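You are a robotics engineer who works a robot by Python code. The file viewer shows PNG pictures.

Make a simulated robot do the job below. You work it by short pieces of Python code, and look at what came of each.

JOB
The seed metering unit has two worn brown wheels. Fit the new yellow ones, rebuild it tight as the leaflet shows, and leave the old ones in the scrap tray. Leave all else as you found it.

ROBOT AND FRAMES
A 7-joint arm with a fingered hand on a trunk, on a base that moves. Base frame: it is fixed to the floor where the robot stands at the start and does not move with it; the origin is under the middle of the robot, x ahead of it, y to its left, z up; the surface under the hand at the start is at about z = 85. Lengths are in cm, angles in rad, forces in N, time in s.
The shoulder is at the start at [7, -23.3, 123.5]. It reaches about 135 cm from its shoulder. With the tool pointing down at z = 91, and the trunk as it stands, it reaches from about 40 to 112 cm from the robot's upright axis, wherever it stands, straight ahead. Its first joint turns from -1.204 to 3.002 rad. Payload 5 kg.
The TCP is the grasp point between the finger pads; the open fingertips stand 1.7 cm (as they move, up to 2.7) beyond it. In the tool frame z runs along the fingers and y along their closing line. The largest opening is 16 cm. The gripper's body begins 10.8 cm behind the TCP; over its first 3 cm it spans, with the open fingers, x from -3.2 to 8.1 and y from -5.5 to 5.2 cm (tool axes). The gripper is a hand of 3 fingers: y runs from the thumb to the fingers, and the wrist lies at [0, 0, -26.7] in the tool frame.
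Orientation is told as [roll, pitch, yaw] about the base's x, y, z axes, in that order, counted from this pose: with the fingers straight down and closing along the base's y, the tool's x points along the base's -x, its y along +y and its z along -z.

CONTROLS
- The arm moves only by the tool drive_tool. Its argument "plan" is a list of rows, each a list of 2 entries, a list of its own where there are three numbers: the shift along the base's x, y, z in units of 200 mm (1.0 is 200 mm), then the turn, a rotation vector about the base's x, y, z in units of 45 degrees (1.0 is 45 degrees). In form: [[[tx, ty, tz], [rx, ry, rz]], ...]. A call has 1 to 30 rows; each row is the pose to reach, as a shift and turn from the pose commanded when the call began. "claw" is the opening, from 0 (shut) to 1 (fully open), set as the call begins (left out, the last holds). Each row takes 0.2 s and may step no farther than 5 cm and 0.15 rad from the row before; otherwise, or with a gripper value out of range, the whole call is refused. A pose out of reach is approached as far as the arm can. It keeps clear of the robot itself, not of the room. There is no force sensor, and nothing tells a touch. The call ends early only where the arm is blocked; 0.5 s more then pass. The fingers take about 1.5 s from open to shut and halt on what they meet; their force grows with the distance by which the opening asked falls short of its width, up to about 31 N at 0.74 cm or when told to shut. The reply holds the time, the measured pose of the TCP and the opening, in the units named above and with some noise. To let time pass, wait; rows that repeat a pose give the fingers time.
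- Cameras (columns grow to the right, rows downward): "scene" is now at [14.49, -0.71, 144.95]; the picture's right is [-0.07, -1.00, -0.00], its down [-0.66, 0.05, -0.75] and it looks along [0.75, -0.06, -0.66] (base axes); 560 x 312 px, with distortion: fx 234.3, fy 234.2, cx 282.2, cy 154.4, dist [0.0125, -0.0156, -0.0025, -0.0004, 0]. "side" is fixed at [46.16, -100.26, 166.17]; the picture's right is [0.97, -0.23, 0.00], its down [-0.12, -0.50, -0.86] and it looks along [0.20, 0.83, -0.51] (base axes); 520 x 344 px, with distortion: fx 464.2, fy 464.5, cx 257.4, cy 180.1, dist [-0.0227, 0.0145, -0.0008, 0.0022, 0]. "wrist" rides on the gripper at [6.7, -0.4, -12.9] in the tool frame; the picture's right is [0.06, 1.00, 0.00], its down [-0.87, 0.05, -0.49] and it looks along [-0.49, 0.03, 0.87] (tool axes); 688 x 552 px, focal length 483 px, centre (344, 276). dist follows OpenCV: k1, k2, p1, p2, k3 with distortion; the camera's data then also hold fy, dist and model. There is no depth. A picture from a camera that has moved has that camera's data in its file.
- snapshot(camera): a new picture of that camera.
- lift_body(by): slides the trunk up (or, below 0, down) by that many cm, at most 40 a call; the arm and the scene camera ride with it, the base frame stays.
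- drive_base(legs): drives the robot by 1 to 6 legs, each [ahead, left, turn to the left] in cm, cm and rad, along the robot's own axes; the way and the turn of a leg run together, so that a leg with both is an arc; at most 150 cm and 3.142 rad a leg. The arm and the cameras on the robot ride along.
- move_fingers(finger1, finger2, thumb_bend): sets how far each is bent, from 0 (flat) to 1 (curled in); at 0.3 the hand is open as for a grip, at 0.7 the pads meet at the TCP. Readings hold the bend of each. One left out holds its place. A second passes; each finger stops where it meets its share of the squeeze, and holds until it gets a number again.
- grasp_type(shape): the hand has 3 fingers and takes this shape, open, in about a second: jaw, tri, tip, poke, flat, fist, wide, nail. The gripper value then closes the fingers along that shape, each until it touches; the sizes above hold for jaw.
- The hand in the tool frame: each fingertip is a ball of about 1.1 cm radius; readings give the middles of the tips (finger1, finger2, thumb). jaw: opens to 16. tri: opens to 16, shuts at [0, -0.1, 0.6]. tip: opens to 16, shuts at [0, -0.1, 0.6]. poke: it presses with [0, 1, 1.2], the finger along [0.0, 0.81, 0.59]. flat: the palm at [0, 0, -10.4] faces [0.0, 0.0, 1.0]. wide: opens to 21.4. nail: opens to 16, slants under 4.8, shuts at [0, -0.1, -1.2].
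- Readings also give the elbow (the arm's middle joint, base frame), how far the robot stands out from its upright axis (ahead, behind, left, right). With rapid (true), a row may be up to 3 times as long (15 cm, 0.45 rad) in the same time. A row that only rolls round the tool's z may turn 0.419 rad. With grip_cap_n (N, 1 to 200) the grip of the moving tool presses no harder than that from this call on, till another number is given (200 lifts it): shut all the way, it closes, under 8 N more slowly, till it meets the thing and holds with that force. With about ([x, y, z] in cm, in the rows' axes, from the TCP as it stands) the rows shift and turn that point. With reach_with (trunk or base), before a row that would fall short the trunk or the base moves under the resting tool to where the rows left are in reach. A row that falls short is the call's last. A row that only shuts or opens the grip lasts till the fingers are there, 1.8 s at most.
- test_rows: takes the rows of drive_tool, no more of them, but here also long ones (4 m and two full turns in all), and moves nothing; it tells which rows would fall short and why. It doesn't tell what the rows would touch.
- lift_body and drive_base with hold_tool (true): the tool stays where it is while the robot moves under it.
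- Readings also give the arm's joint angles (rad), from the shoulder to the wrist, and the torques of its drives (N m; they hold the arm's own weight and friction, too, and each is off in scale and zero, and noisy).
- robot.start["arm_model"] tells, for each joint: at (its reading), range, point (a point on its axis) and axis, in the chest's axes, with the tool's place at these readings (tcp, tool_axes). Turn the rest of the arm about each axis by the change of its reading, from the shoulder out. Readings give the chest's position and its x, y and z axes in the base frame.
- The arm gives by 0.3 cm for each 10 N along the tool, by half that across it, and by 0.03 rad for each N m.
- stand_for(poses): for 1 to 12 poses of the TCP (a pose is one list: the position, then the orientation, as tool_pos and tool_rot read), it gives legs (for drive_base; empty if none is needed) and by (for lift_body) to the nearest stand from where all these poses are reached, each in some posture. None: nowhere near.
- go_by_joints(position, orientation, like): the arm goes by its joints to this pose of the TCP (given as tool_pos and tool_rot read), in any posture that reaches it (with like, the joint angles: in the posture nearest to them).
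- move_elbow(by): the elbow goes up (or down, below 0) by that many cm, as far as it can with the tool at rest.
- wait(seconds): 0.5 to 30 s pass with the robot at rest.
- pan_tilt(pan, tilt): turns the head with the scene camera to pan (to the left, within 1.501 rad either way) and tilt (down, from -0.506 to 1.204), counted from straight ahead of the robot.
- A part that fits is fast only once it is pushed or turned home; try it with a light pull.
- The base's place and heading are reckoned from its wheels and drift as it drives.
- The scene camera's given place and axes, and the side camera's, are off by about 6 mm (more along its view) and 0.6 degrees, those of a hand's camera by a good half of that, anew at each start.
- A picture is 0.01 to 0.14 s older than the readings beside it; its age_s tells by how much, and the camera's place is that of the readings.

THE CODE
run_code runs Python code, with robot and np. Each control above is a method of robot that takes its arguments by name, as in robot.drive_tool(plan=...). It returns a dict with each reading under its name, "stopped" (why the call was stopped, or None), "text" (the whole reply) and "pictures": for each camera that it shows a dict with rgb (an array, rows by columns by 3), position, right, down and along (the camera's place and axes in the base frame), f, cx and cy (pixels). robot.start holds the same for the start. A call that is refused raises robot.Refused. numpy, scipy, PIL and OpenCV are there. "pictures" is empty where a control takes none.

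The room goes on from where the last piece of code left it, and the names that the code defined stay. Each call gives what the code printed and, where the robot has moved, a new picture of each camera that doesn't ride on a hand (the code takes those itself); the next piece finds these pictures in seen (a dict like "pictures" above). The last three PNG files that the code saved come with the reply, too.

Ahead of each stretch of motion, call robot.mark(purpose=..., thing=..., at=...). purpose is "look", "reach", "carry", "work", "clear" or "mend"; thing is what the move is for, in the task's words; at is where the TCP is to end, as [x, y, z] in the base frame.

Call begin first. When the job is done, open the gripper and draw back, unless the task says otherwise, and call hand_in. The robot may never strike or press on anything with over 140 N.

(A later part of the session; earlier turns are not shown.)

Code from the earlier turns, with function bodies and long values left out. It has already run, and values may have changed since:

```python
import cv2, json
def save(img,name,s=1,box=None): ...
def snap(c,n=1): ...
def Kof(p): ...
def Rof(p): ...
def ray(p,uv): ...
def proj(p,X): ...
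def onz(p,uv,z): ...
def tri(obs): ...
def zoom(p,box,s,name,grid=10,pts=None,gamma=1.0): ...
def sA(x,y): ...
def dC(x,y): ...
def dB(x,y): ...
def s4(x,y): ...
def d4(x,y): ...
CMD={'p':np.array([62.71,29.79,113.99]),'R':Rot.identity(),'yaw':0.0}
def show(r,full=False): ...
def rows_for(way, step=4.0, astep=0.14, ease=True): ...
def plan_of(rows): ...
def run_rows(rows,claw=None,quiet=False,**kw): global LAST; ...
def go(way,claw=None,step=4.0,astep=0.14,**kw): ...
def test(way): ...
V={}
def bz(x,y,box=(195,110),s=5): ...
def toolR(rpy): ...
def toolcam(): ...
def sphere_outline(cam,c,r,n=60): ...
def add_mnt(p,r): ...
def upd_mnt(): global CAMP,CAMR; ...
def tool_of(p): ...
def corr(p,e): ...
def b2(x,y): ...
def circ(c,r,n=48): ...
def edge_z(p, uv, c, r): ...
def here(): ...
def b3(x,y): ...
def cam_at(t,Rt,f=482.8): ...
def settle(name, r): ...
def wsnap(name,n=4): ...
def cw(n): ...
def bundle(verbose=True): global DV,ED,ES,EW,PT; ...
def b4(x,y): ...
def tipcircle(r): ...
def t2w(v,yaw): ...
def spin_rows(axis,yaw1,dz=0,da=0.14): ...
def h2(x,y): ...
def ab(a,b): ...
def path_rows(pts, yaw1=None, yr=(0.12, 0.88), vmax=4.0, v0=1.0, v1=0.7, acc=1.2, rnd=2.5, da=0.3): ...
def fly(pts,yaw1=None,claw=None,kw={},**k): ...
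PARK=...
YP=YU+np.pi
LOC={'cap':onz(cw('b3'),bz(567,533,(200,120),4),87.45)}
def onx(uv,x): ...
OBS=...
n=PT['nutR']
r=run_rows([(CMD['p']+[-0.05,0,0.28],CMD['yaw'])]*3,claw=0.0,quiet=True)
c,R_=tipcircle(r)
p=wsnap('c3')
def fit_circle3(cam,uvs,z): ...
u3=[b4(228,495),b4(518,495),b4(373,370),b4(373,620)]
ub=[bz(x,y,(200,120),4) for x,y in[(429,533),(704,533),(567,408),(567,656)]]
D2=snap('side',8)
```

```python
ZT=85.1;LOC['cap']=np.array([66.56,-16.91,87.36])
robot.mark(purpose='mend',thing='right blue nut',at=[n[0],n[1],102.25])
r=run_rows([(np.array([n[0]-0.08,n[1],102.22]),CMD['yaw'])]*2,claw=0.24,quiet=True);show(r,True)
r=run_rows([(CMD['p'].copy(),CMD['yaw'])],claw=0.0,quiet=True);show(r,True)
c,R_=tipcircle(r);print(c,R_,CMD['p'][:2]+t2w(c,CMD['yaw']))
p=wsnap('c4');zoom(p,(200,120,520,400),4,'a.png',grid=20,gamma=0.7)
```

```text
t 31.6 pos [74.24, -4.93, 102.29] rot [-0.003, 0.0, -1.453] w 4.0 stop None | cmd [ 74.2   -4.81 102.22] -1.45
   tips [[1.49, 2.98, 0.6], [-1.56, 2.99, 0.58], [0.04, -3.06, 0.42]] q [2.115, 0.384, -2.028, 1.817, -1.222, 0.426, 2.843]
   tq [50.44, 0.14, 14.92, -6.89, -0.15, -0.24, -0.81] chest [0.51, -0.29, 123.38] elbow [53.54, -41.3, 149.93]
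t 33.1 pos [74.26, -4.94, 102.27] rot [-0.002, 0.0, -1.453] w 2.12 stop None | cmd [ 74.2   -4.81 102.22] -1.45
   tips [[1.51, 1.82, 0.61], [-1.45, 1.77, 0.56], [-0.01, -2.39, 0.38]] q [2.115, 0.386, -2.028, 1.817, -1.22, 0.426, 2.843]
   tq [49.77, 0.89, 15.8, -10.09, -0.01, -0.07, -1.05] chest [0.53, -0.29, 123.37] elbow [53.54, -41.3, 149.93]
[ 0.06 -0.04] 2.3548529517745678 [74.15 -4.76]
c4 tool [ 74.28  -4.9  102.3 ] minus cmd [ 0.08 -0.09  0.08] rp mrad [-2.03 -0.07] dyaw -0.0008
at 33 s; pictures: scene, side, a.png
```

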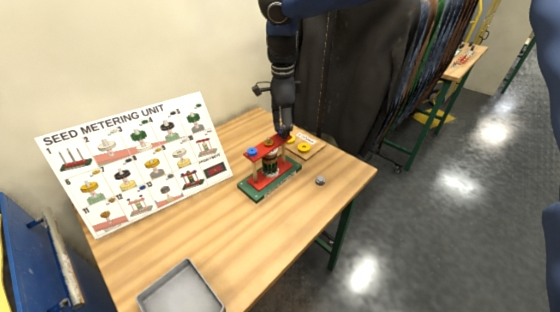

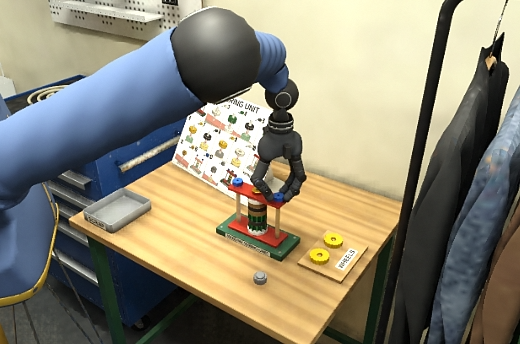

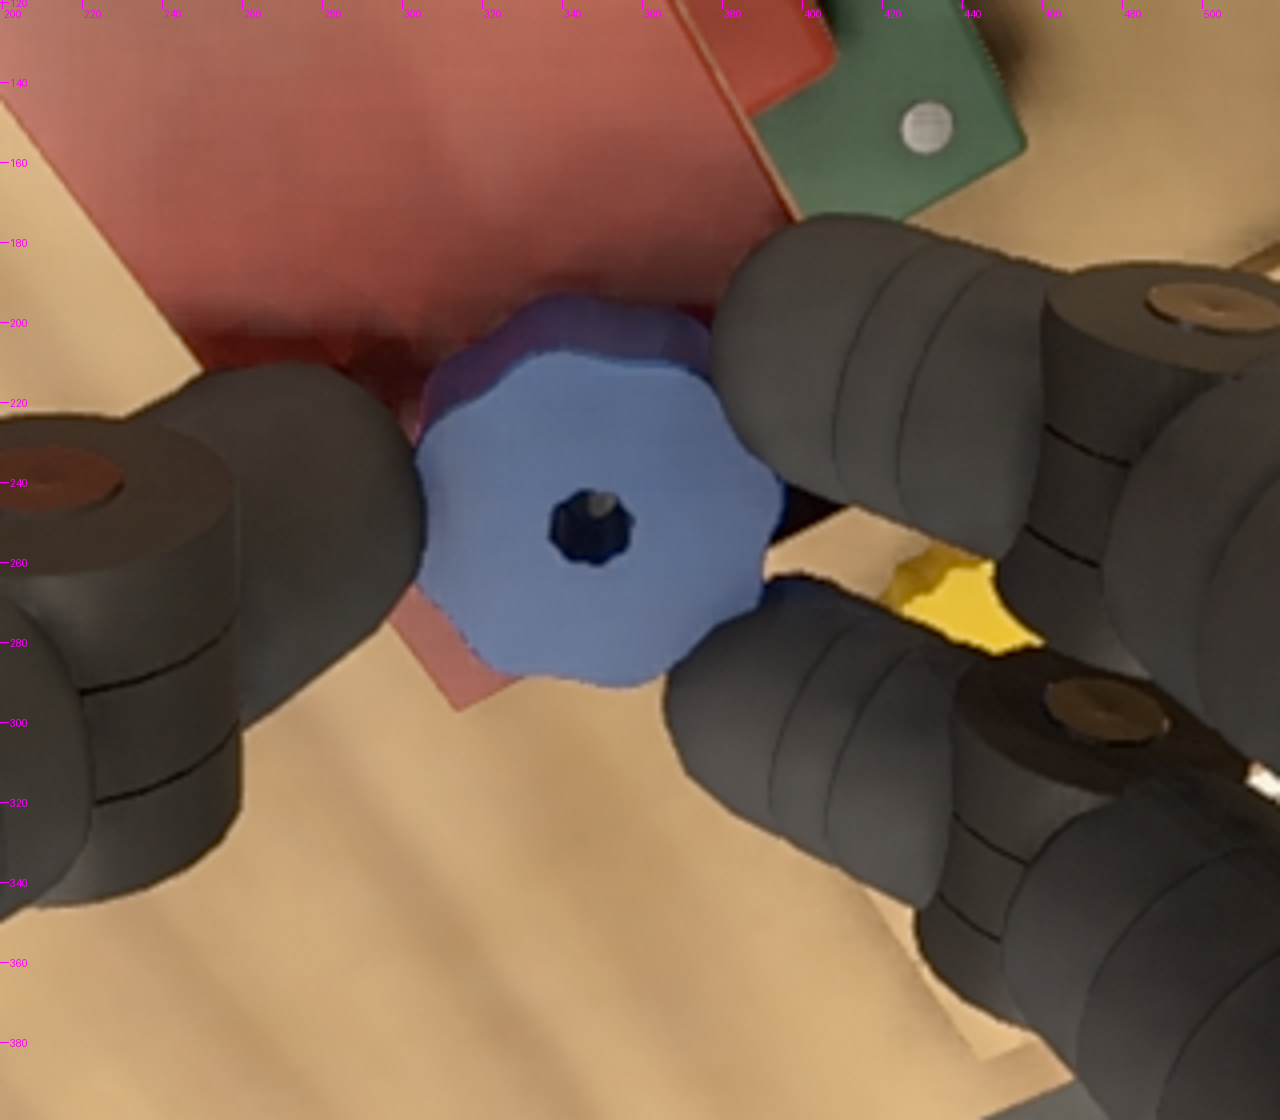

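```python
robot.mark(purpose='work',thing='right blue nut',at=[n[0],n[1],102.7])
AX=CMD['p'][:2]+t2w(c,CMD['yaw'])
def screw_rows(axis,yaw1,dz,da=0.3):
    # starts and ends gently
    rows=spin_rows(axis,yaw1,dz,da=0.01);N=len(rows);out=[];k=0;v=8
    while k<N:
        left=N-k;v=min(v+8,int(da*100),max(8,int(np.sqrt(2*8*left))));k=min(N,k+v);out.append(rows[k-1])
    return out
r=run_rows(screw_rows(AX,1.4,0.15),quiet=True);show(r,True)
p=wsnap('c5')
im=np.hstack([V['c4']['rgb'][160:330,260:430],V['c5']['rgb'][160:330,260:430]])
zoom(im,(0,0,340,170),4.4,'a.png',grid=20,gamma=0.6)
```

```text
t 35.9 pos [74.38, -4.82, 102.32] rot [0.001, 0.002, 1.406] w 2.1 stop None | cmd [ 74.13  -4.69 102.37] 1.4
   tips [[1.54, 1.69, 0.54], [-1.44, 1.63, 0.6], [0.01, -2.37, 0.4]] q [2.244, 0.314, -2.22, 1.84, -1.016, 0.504, 0.052]
   tq [50.75, 0.51, 16.79, -10.86, 0.56, 0.9, -0.78] chest [0.62, -0.35, 123.35] elbow [50.81, -37.81, 155.65]
c5 tool [ 74.35  -4.76 102.35] minus cmd [ 0.22 -0.07 -0.02] rp mrad [2.49 1.71] dyaw 0.005
at 36 s; pictures: scene, side, a.png
```

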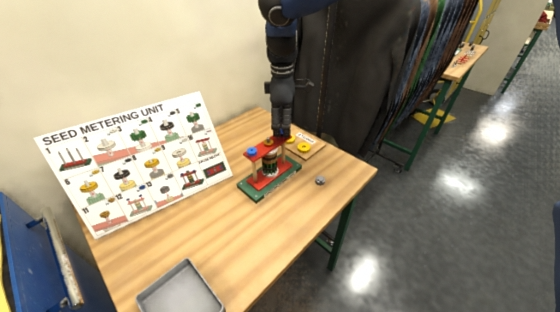

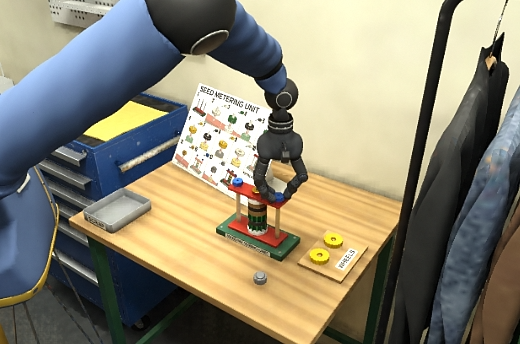

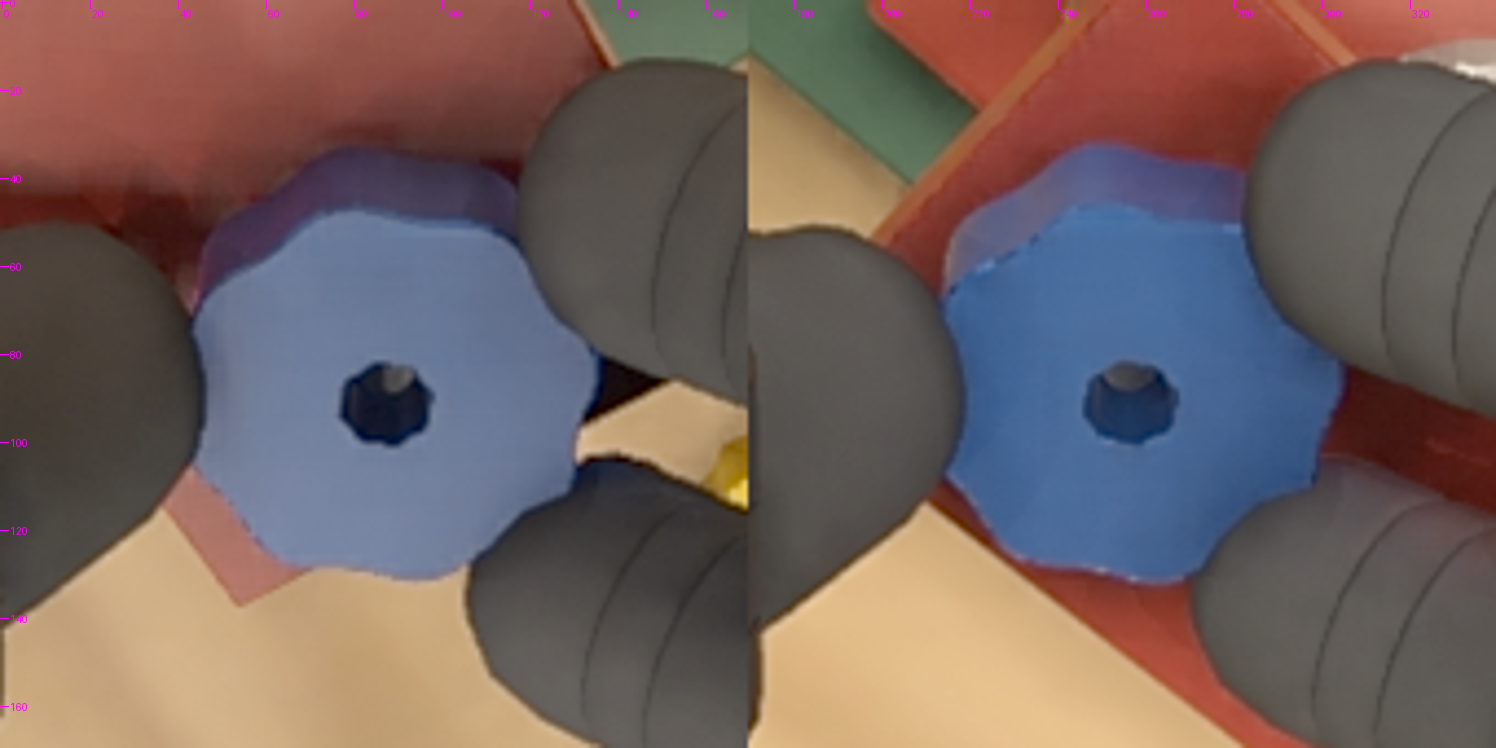

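```python
AX=AX+np.array([0.06,-0.03])
r=run_rows(screw_rows(AX,4.4,0.35),quiet=True);show(r,True);print([l for l in r['text'].split('\n') if 'allow' in l])
p=wsnap('c6')
im=np.hstack([V['c5']['rgb'][160:330,260:430],V['c6']['rgb'][160:330,260:430]])
zoom(im,(0,0,340,170),4.4,'a.png',grid=20,gamma=0.6)
zoom(snap('side',6),(245,160,315,220),16,'b.png',grid=5,gamma=0.6)
```

```text
t 38.6 pos [74.34, -4.87, 102.4] rot [-0.001, -0.001, -1.882] w 1.98 stop None | cmd [ 74.28  -4.89 102.72] 4.4
   tips [[1.5, 1.75, 0.58], [-1.44, 1.63, 0.6], [0.01, -2.37, 0.4]] q [2.292, 0.286, -2.297, 1.852, -0.922, 0.527, -2.916]
   tq [55.53, 2.65, 17.09, -14.21, -0.18, -0.99, -0.82] chest [0.63, -0.37, 123.57] elbow [49.85, -36.55, 157.83]
["joints allow a turn about the tool's z of: [5.934, -0.175]"]
c6 tool [ 74.24  -4.83 102.41] minus cmd [-0.05  0.06 -0.31] rp mrad [-0.6  -0.03] dyaw 0.0024
at 39 s; pictures: scene, side, a.png, b.png
```

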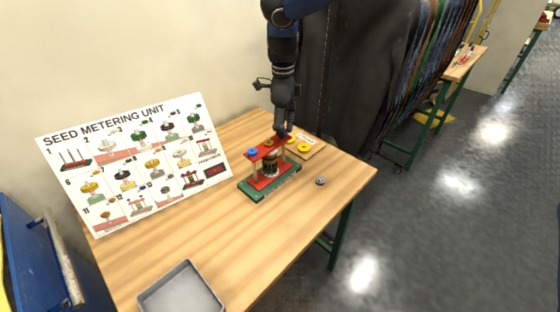

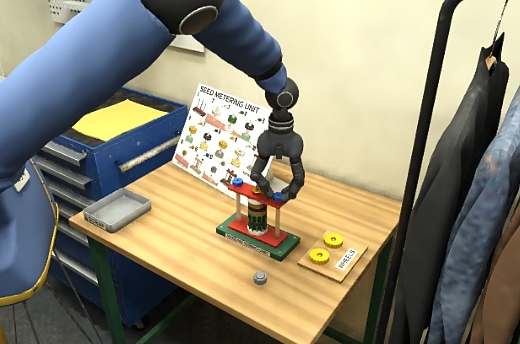

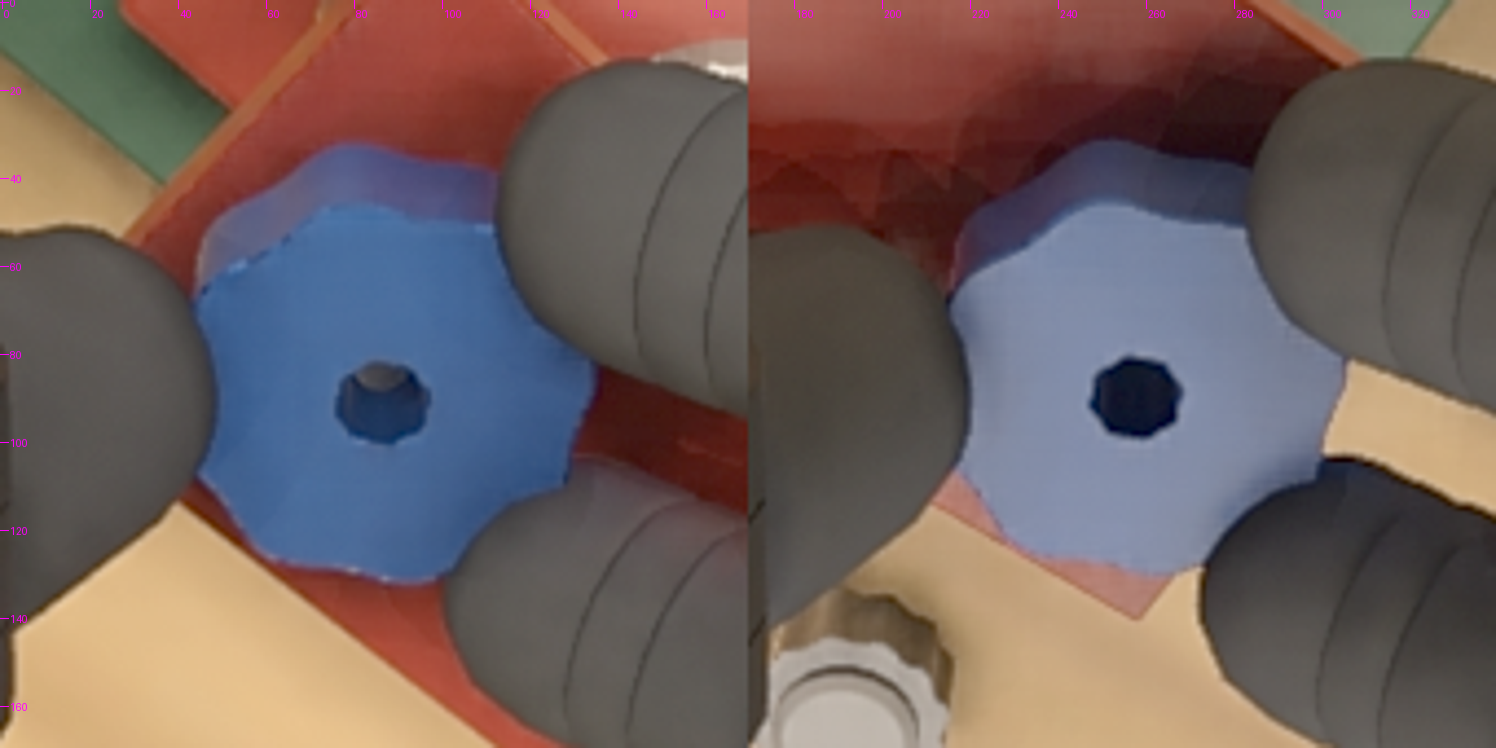

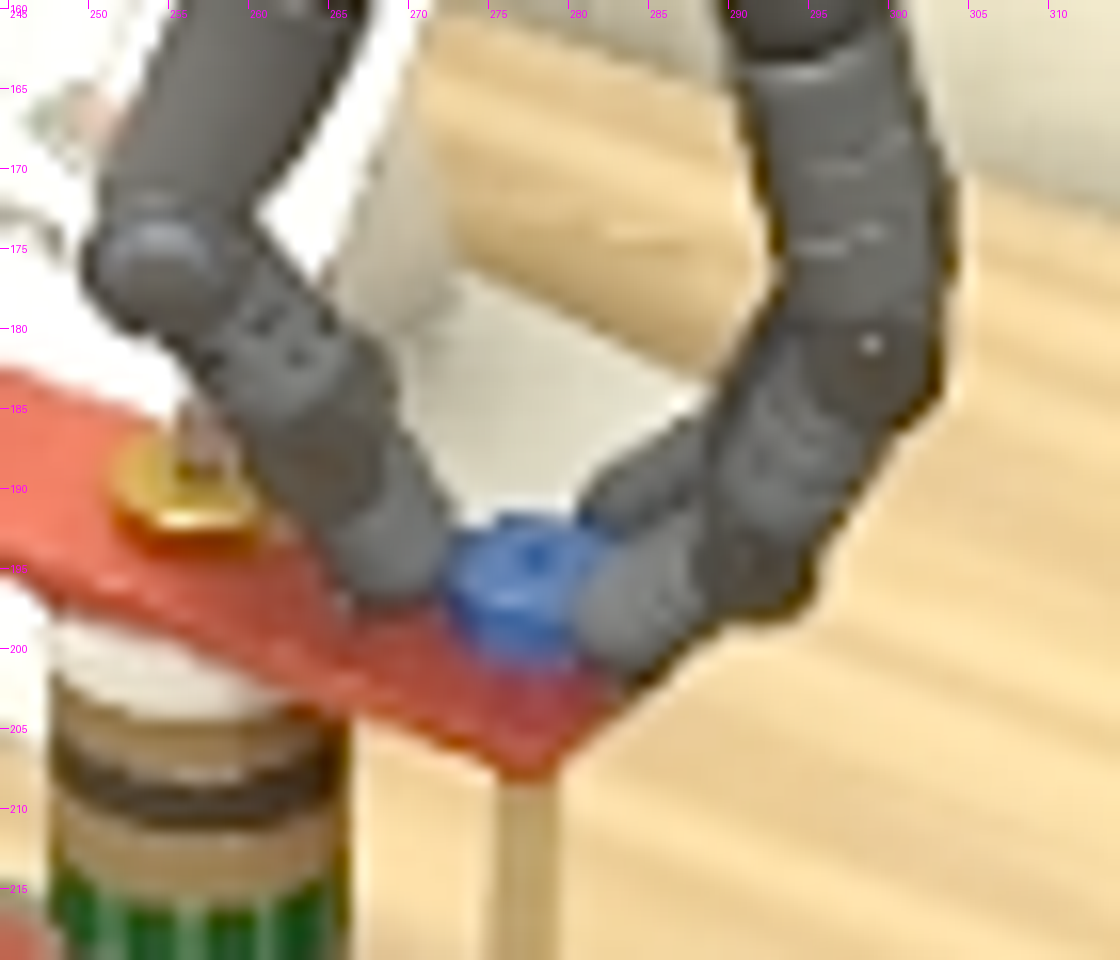

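```python
def zdev(r):
    t,e=here();return (t[2]+r['tool_pos'][2])/2-CMD['p'][2]
def back_stroke(xy,z,yaw,claw=0.24):
    p=np.array([xy[0],xy[1],z]);y0=CMD['yaw']
    rows=[(CMD['p']*[1,1,0]+[0,0,z],y0),(p,y0)]
    CMDs=dict(CMD);CMD['p']=p;rows+=screw_rows(p[:2],yaw,0,da=0.40);CMD.update(CMDs)
    return run_rows(rows,claw=claw,quiet=True)
def shut(**kw): return run_rows([(CMD['p'].copy(),CMD['yaw'])],claw=0.0,quiet=True,**kw)
NXY=np.array([74.2,-4.78]);zg=102.3
r=back_stroke(NXY,zg,-1.45);show(r)
r=shut();c,R_=tipcircle(r);print('grip',c,R_,zdev(r))
p=wsnap('c7')
r=run_rows(screw_rows(NXY,4.4,0.42,da=0.4),quiet=True);show(r,True);print(zdev(r))
p=wsnap('c8')
im=np.hstack([V['c7']['rgb'][160:330,260:430],V['c8']['rgb'][160:330,260:430]])
zoom(im,(0,0,340,170),4.4,'a.png',grid=20,gamma=0.6)
```

```text
t 43.0 pos [74.35, -4.69, 102.34] rot [-0.005, -0.002, -1.448] w 3.99 stop None | cmd [ 74.2   -4.78 102.3 ] -1.45
   tips [[1.49, 2.92, 0.61], [-1.46, 2.95, 0.68], [0.0, -3.17, 0.36]] q [2.077, 0.398, -1.97, 1.81, -1.278, 0.401, 2.827]
grip [-0.16 -0.  ] 2.289950597815966 0.009076810920973344
c7 tool [ 74.29  -4.68 102.31] minus cmd [0.09 0.1  0.01] rp mrad [-1.48 -1.63] dyaw 0.0047
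t 48.9 pos [74.31, -4.8, 102.5] rot [-0.003, 0.002, -1.879] w 1.98 stop None | cmd [ 74.2   -4.78 102.72] 4.4
   tips [[1.51, 1.56, 0.61], [-1.56, 1.75, 0.61], [-0.03, -2.29, 0.4]] q [2.377, 0.209, -2.438, 1.862, -0.738, 0.583, -2.852]
   tq [53.63, 2.85, 12.72, -12.18, 0.0, 0.71, -0.97] chest [0.66, -0.36, 123.54] elbow [47.29, -32.59, 161.69]
-0.18909948479827676
c8 tool [ 74.27  -4.7  102.53] minus cmd [ 0.07  0.08 -0.19] rp mrad [-2.84  2.29] dyaw 0.0038
at 49 s; pictures: scene, side, a.png
```

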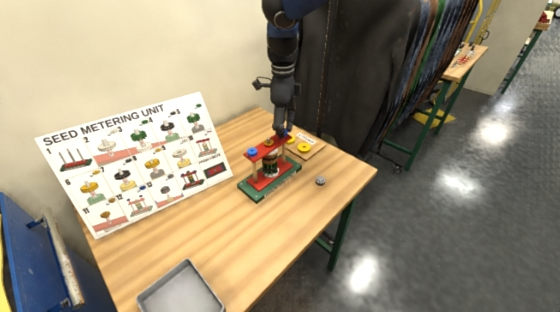

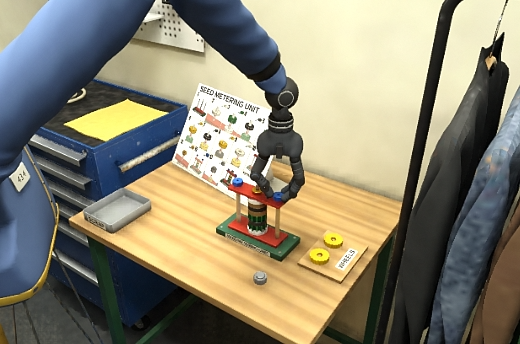

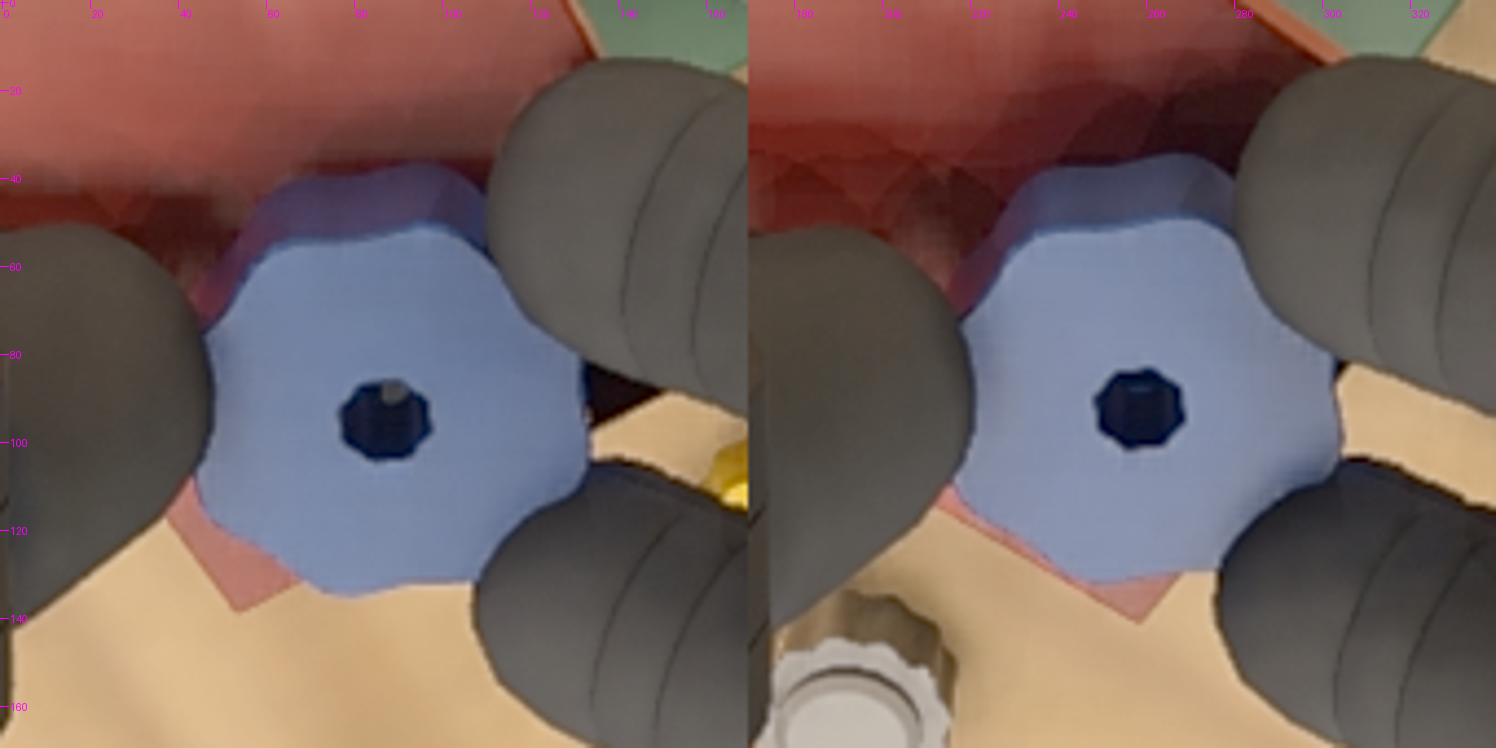

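```python
def stroke(xy,zg,name,y0=-1.45,y1=4.4,dz=0.47):
    r=back_stroke(xy,zg,y0)
    r=shut();c,R_=tipcircle(r);print('grip',c,round(R_,2),round(zdev(r),2))
    p=wsnap(name+'a',2)
    r=run_rows(screw_rows(xy,y1,dz,da=0.4),quiet=True);d=zdev(r);print('t',r['time'],'zdev',round(d,2),'tq',r['joint torques'],'q',r['joint angles'],tipcircle(r))
    p=wsnap(name+'b',2);return d
names=[]
for k,zg in enumerate([102.4,102.5]):
    d=stroke(NXY,zg,'d%d'%k);names+=['d%da'%k,'d%db'%k]
    if d>-0.08: break
im=np.hstack([V[n_]['rgb'][170:330,280:420] for n_ in names])
zoom(im,(0,0,im.shape[1],160),1500/im.shape[1],'a.png',grid=20,gamma=0.6)
zoom(snap('side',6),(245,160,315,220),16,'b.png',grid=5,gamma=0.6)
```

```text
grip [-0.1  -0.09] 2.4 0.13
d0a tool [ 74.27  -4.69 102.53] minus cmd [0.07 0.09 0.13] rp mrad [-2.53 -1.91] dyaw 0.0033
t 58.8 zdev -0.18 tq [51.35, 4.44, 13.63, -12.04, -0.09, 0.96, -1.0] q [2.382, 0.204, -2.44, 1.864, -0.738, 0.585, -2.852] (array([-0.1 ,  0.07]), np.float64(2.239151405394879))
d0b tool [ 74.26  -4.73 102.69] minus cmd [ 0.06  0.05 -0.18] rp mrad [-0.95 -1.7 ] dyaw 0.0052
grip [-0.14  0.07] 2.28 0.09
d1a tool [ 74.09  -4.74 102.59] minus cmd [-0.11  0.04  0.09] rp mrad [-7.19 -1.11] dyaw -0.003
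t 68.7 zdev -0.05 tq [51.96, 5.8, 9.49, -15.18, -0.7, -0.72, -0.93] q [2.377, 0.209, -2.431, 1.862, -0.749, 0.586, -2.854] (array([-0.14,  0.15]), np.float64(2.22356978129454))
d1b tool [ 74.08  -4.7  102.92] minus cmd [-0.12  0.08 -0.05] rp mrad [-2.29 -2.68] dyaw 0.0012
at 69 s; pictures: scene, side, a.png, b.png
```

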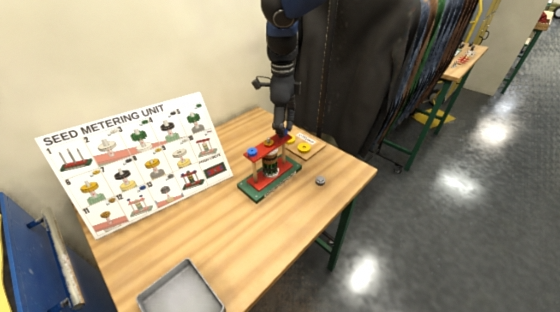

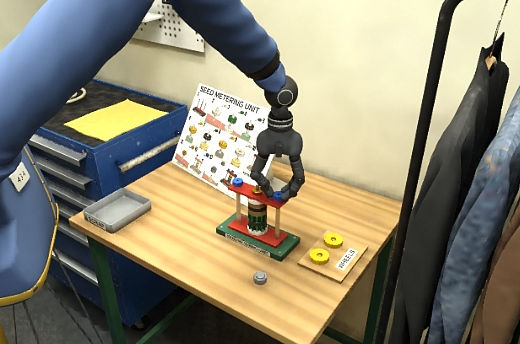

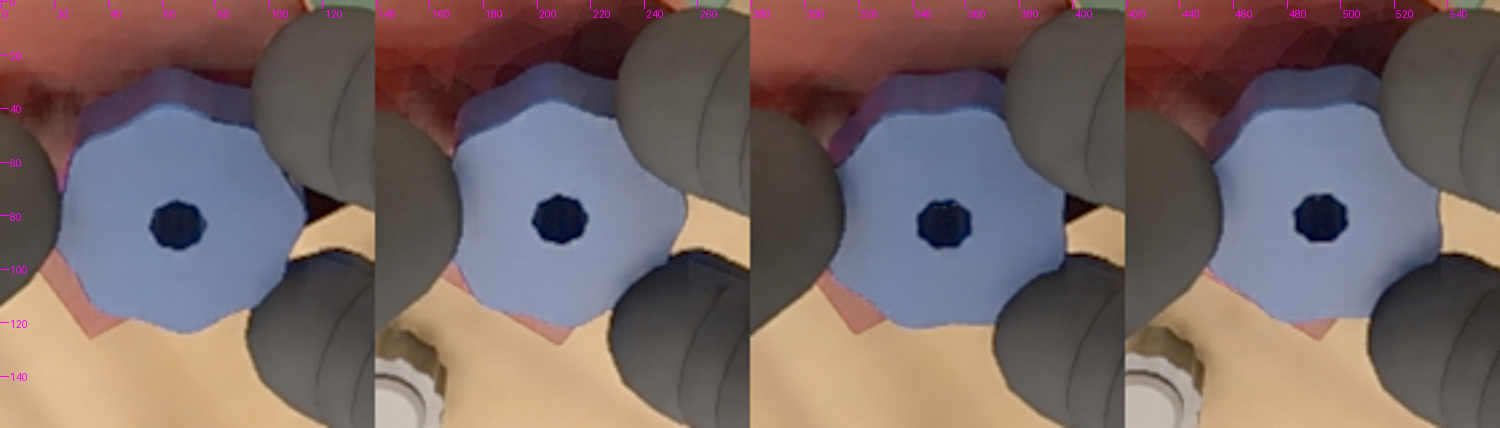

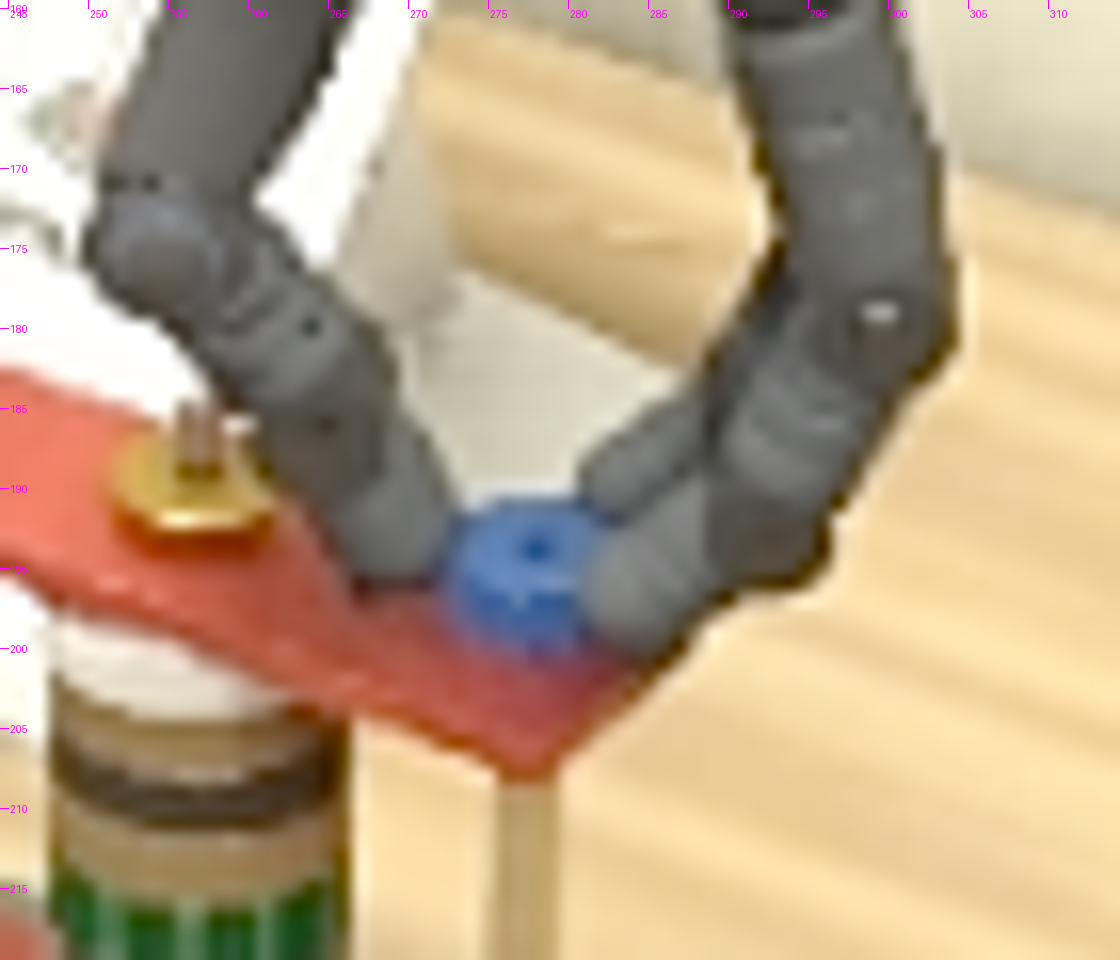

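```python
r=run_rows([(CMD['p']+[0,0,0.3],CMD['yaw'])],quiet=True);show(r,True);print(zdev(r))
p=wsnap('d2',2)
im=np.hstack([V[n_]['rgb'][170:330,280:420] for n_ in ['d1b','d2']])
zoom(im,(0,0,im.shape[1],160),5,'a.png',grid=20,gamma=0.6)
```

```text
t 69.0 pos [74.18, -4.79, 102.89] rot [-0.005, -0.004, -1.886] w 1.87 stop None | cmd [ 74.2   -4.78 103.27] 4.4
   tips [[1.47, 1.69, 0.62], [-1.51, 1.9, 0.64], [-0.05, -2.07, 0.35]] q [2.379, 0.209, -2.433, 1.861, -0.749, 0.59, -2.85]
   tq [57.14, 7.53, 11.61, -17.78, -0.59, -0.51, -0.97] chest [0.62, -0.28, 123.46] elbow [47.35, -32.67, 161.64]
-0.3825763643493332
d2 tool [ 74.19  -4.71 102.89] minus cmd [-0.01  0.07 -0.38] rp mrad [-4.12 -3.19] dyaw -0.0021
at 69 s; pictures: scene, side, a.png
```

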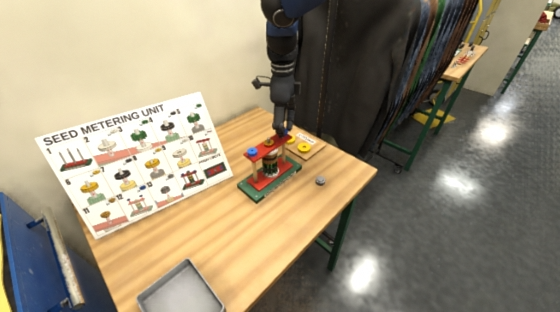

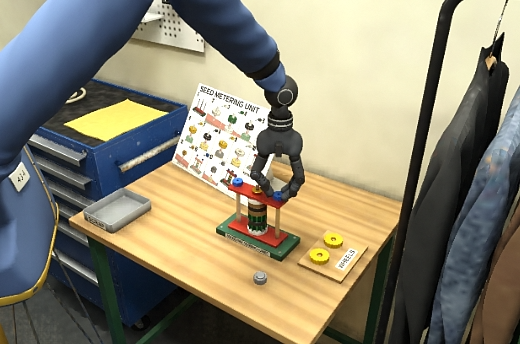

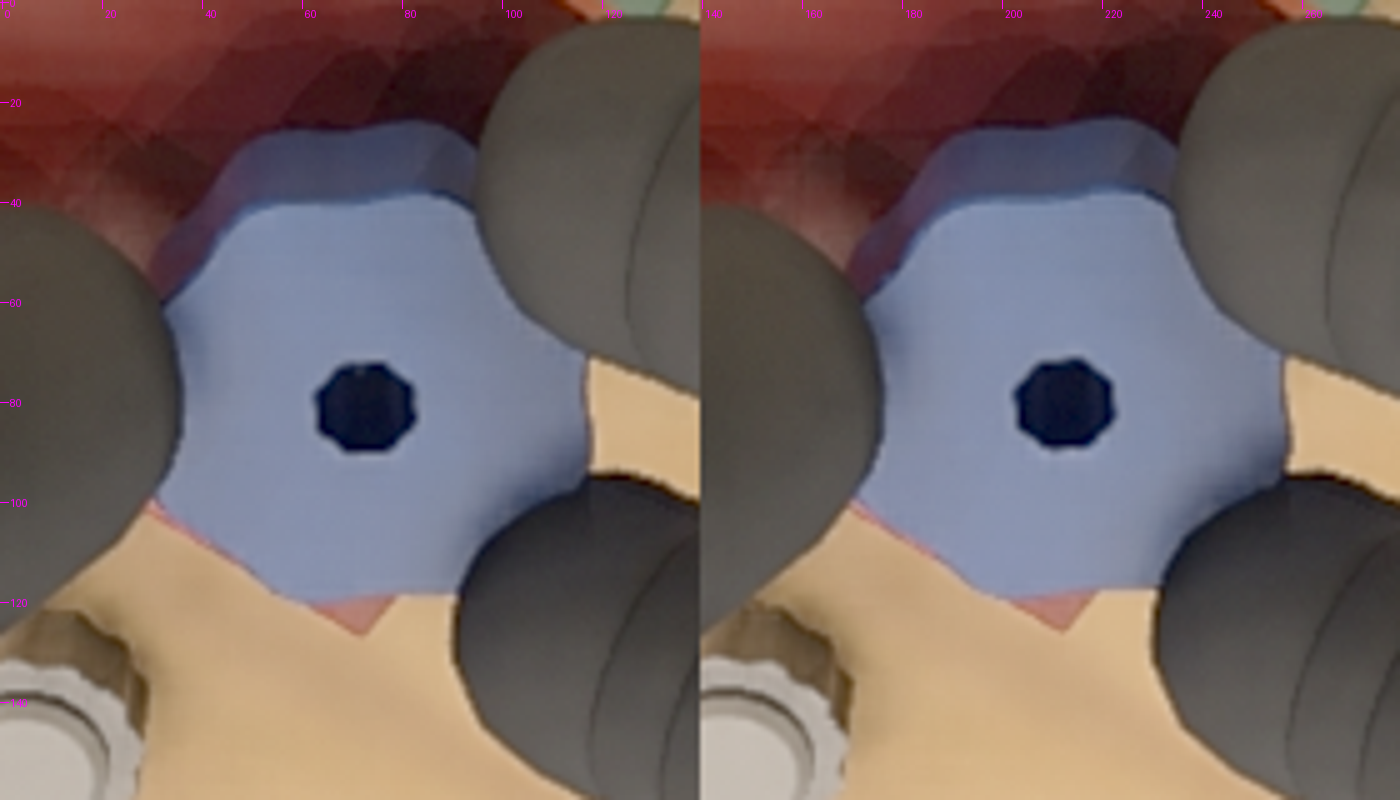

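```python
print('studL',tri([(cw('a1'),bz(446,293)),(cw('a2'),b2(212,45)),(cw('a5'),h2(1103,311)),(cw('a7'),h2(306,229))]))
def hole_px(p,box=(320,225,380,285)):
    g=p['rgb'][box[1]:box[3],box[0]:box[2]].astype(float);b=g[...,2];m=b<0.55*np.median(b)
    n_,lab,st,ce=cv2.connectedComponentsWithStats(m.astype(np.uint8))
    i=1+np.argmax(st[1:,4]);ys,xs=np.nonzero(lab==i)
    return np.array([(xs.min()+xs.max())/2+box[0],(ys.min()+ys.max())/2+box[1]])
def z_on_axis(cam,uv,xy):
    o,v=ray(cam,uv);t=((np.array(xy[:2])-o[:2])@v[:2])/(v[:2]@v[:2]);return (o+t*v)[2]
for n_ in['c4','c6','c7','c8','d0a','d0b','d1a','d1b','d2']: print(n_,hole_px(V[n_]),round(z_on_axis(cw(n_),hole_px(V[n_]),PT['nutR']),2))
names=[]
for k,zg in enumerate([102.35,102.45]):
    d=stroke(NXY,zg,'e%d'%k,dz=0.55);names+=['e%da'%k,'e%db'%k]
    if d>-0.08: break
for n_ in names: print(n_,hole_px(V[n_]),round(z_on_axis(cw(n_),hole_px(V[n_]),PT['nutR']),2))
im=np.hstack([V[n_]['rgb'][170:330,280:420] for n_ in names])
zoom(im,(0,0,im.shape[1],160),1500/im.shape[1],'a.png',grid=20,gamma=0.6)
zoom(snap('side',6),(245,160,315,220),16,'b.png',grid=5,gamma=0.6)
```

```text
studL (array([ 65.66,   4.9 , 101.36]), [0.0, 0.02, 0.01, 0.02])
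c4 [347.  251.5] 101.95
c6 [348. 250.] 101.84
c7 [347. 255.] 101.78
c8 [348.5 252.5] 101.87
d0a [346. 254.] 101.94
d0b [349.  251.5] 102.03
d1a [352.  253.5] 102.0
d1b [352.5 251. ] 102.26
d2 [352.5 250.5] 102.16
grip [-0.21 -0.02] 2.32 0.14
e0a tool [ 74.21  -4.66 102.49] minus cmd [0.01 0.12 0.14] rp mrad [ 0.69 -0.31] dyaw 0.0006
t 79.1 zdev 0.19 tq [46.51, 3.15, 9.99, -12.29, 0.22, 0.07, -0.88] q [2.379, 0.211, -2.435, 1.861, -0.745, 0.585, -2.85] (array([-0.16, -0.12]), np.float64(2.286551410388555))
e0b tool [ 74.21  -4.75 103.09] minus cmd [0.01 0.03 0.19] rp mrad [0.02 1.78] dyaw -0.0035
e0a [346.5 258. ] 102.09
e0b [349. 259.] 102.98
at 79 s; pictures: scene, side, a.png, b.png
```

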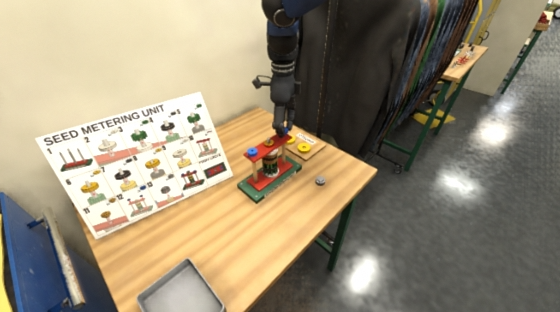

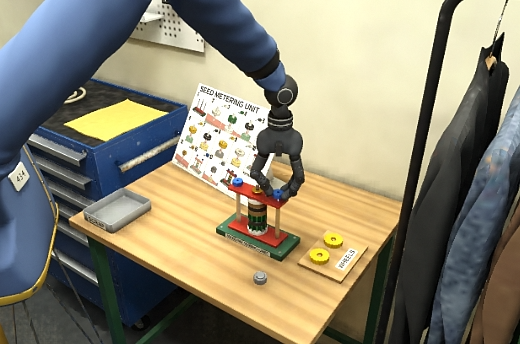

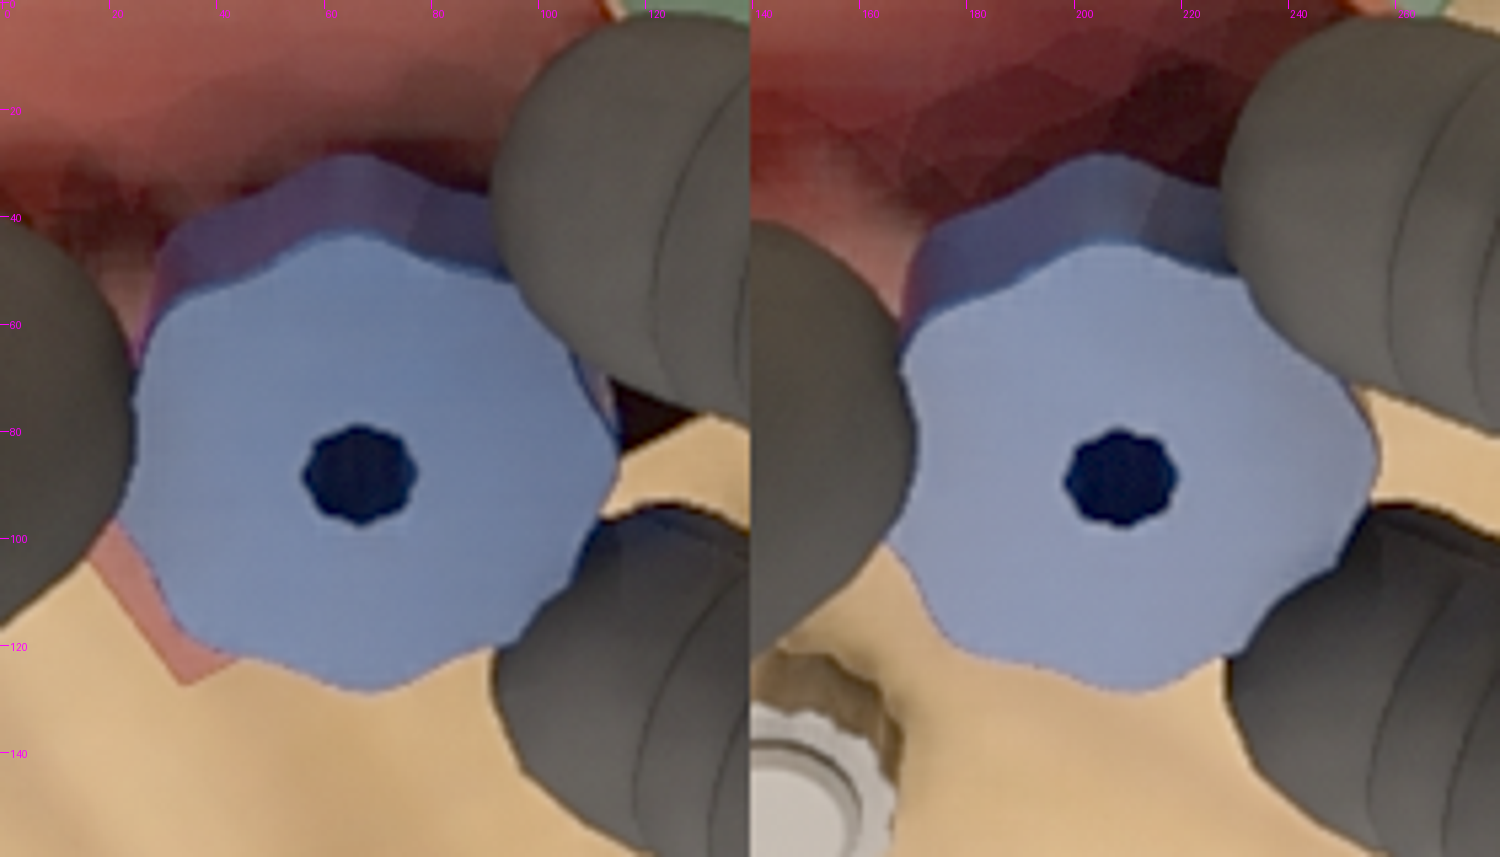

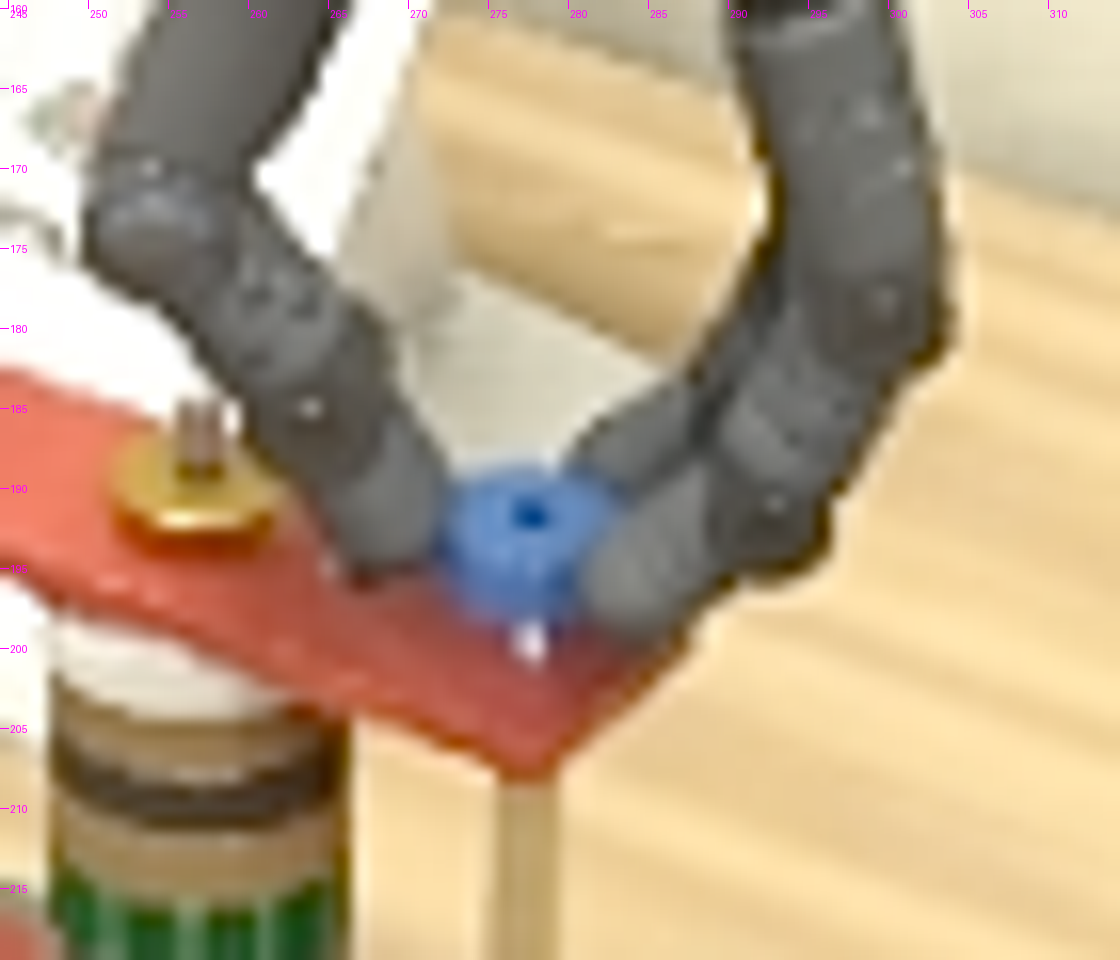

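```python
q=CMD['p'].copy();t=PARK['nutR']
robot.mark(purpose='carry',thing='right blue nut',at=[*t,86.9])
r=fly([(q[0],q[1],107.5),(*t,104),(*t,86.75)],YP,yr=(0.1,0.8),v1=0.4,da=0.148,kw=dict(quiet=True));show(r,True);print(zdev(r))
p=wsnap('f1',2)
robot.mark(purpose='clear',thing='right blue nut',at=[*t,92])
r=run_rows([(CMD['p']+[0,0,0.1],CMD['yaw'])]*2,claw=0.26,quiet=True);print(zdev(r))
p=wsnap('f2',2)
im=np.hstack([V[n_]['rgb'][160:330,260:430] for n_ in ['f1','f2']])
zoom(im,(0,0,340,170),4.4,'a.png',grid=20,gamma=0.6)
print(hole_px(V['f1']),hole_px(V['f2']))
```

```text
t 83.5 pos [62.2, -12.15, 86.93] rot [-0.001, -0.001, 2.299] w 1.89 stop None | cmd [ 62.16 -12.22  86.75] 2.297
   tips [[1.5, 1.45, 0.6], [-1.47, 1.76, 0.66], [-0.03, -2.4, 0.41]] q [2.03, 0.513, -2.194, 2.154, -1.042, 0.127, -0.749]
   tq [42.51, -1.96, 14.48, -3.72, 0.2, -0.21, -1.01] chest [0.5, -0.45, 123.63] elbow [53.13, -47.81, 143.83]
0.21705526932720431
f1 tool [ 62.18 -12.1   86.97] minus cmd [0.02 0.12 0.22] rp mrad [-1.24 -0.85] dyaw 0.0032
0.10284409198015965
f2 tool [ 62.29 -12.05  86.95] minus cmd [0.14 0.18 0.1 ] rp mrad [-1.2  -1.71] dyaw 0.0022
[348.5 258.5] [347. 259.]
at 84 s; pictures: scene, side, a.png
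```

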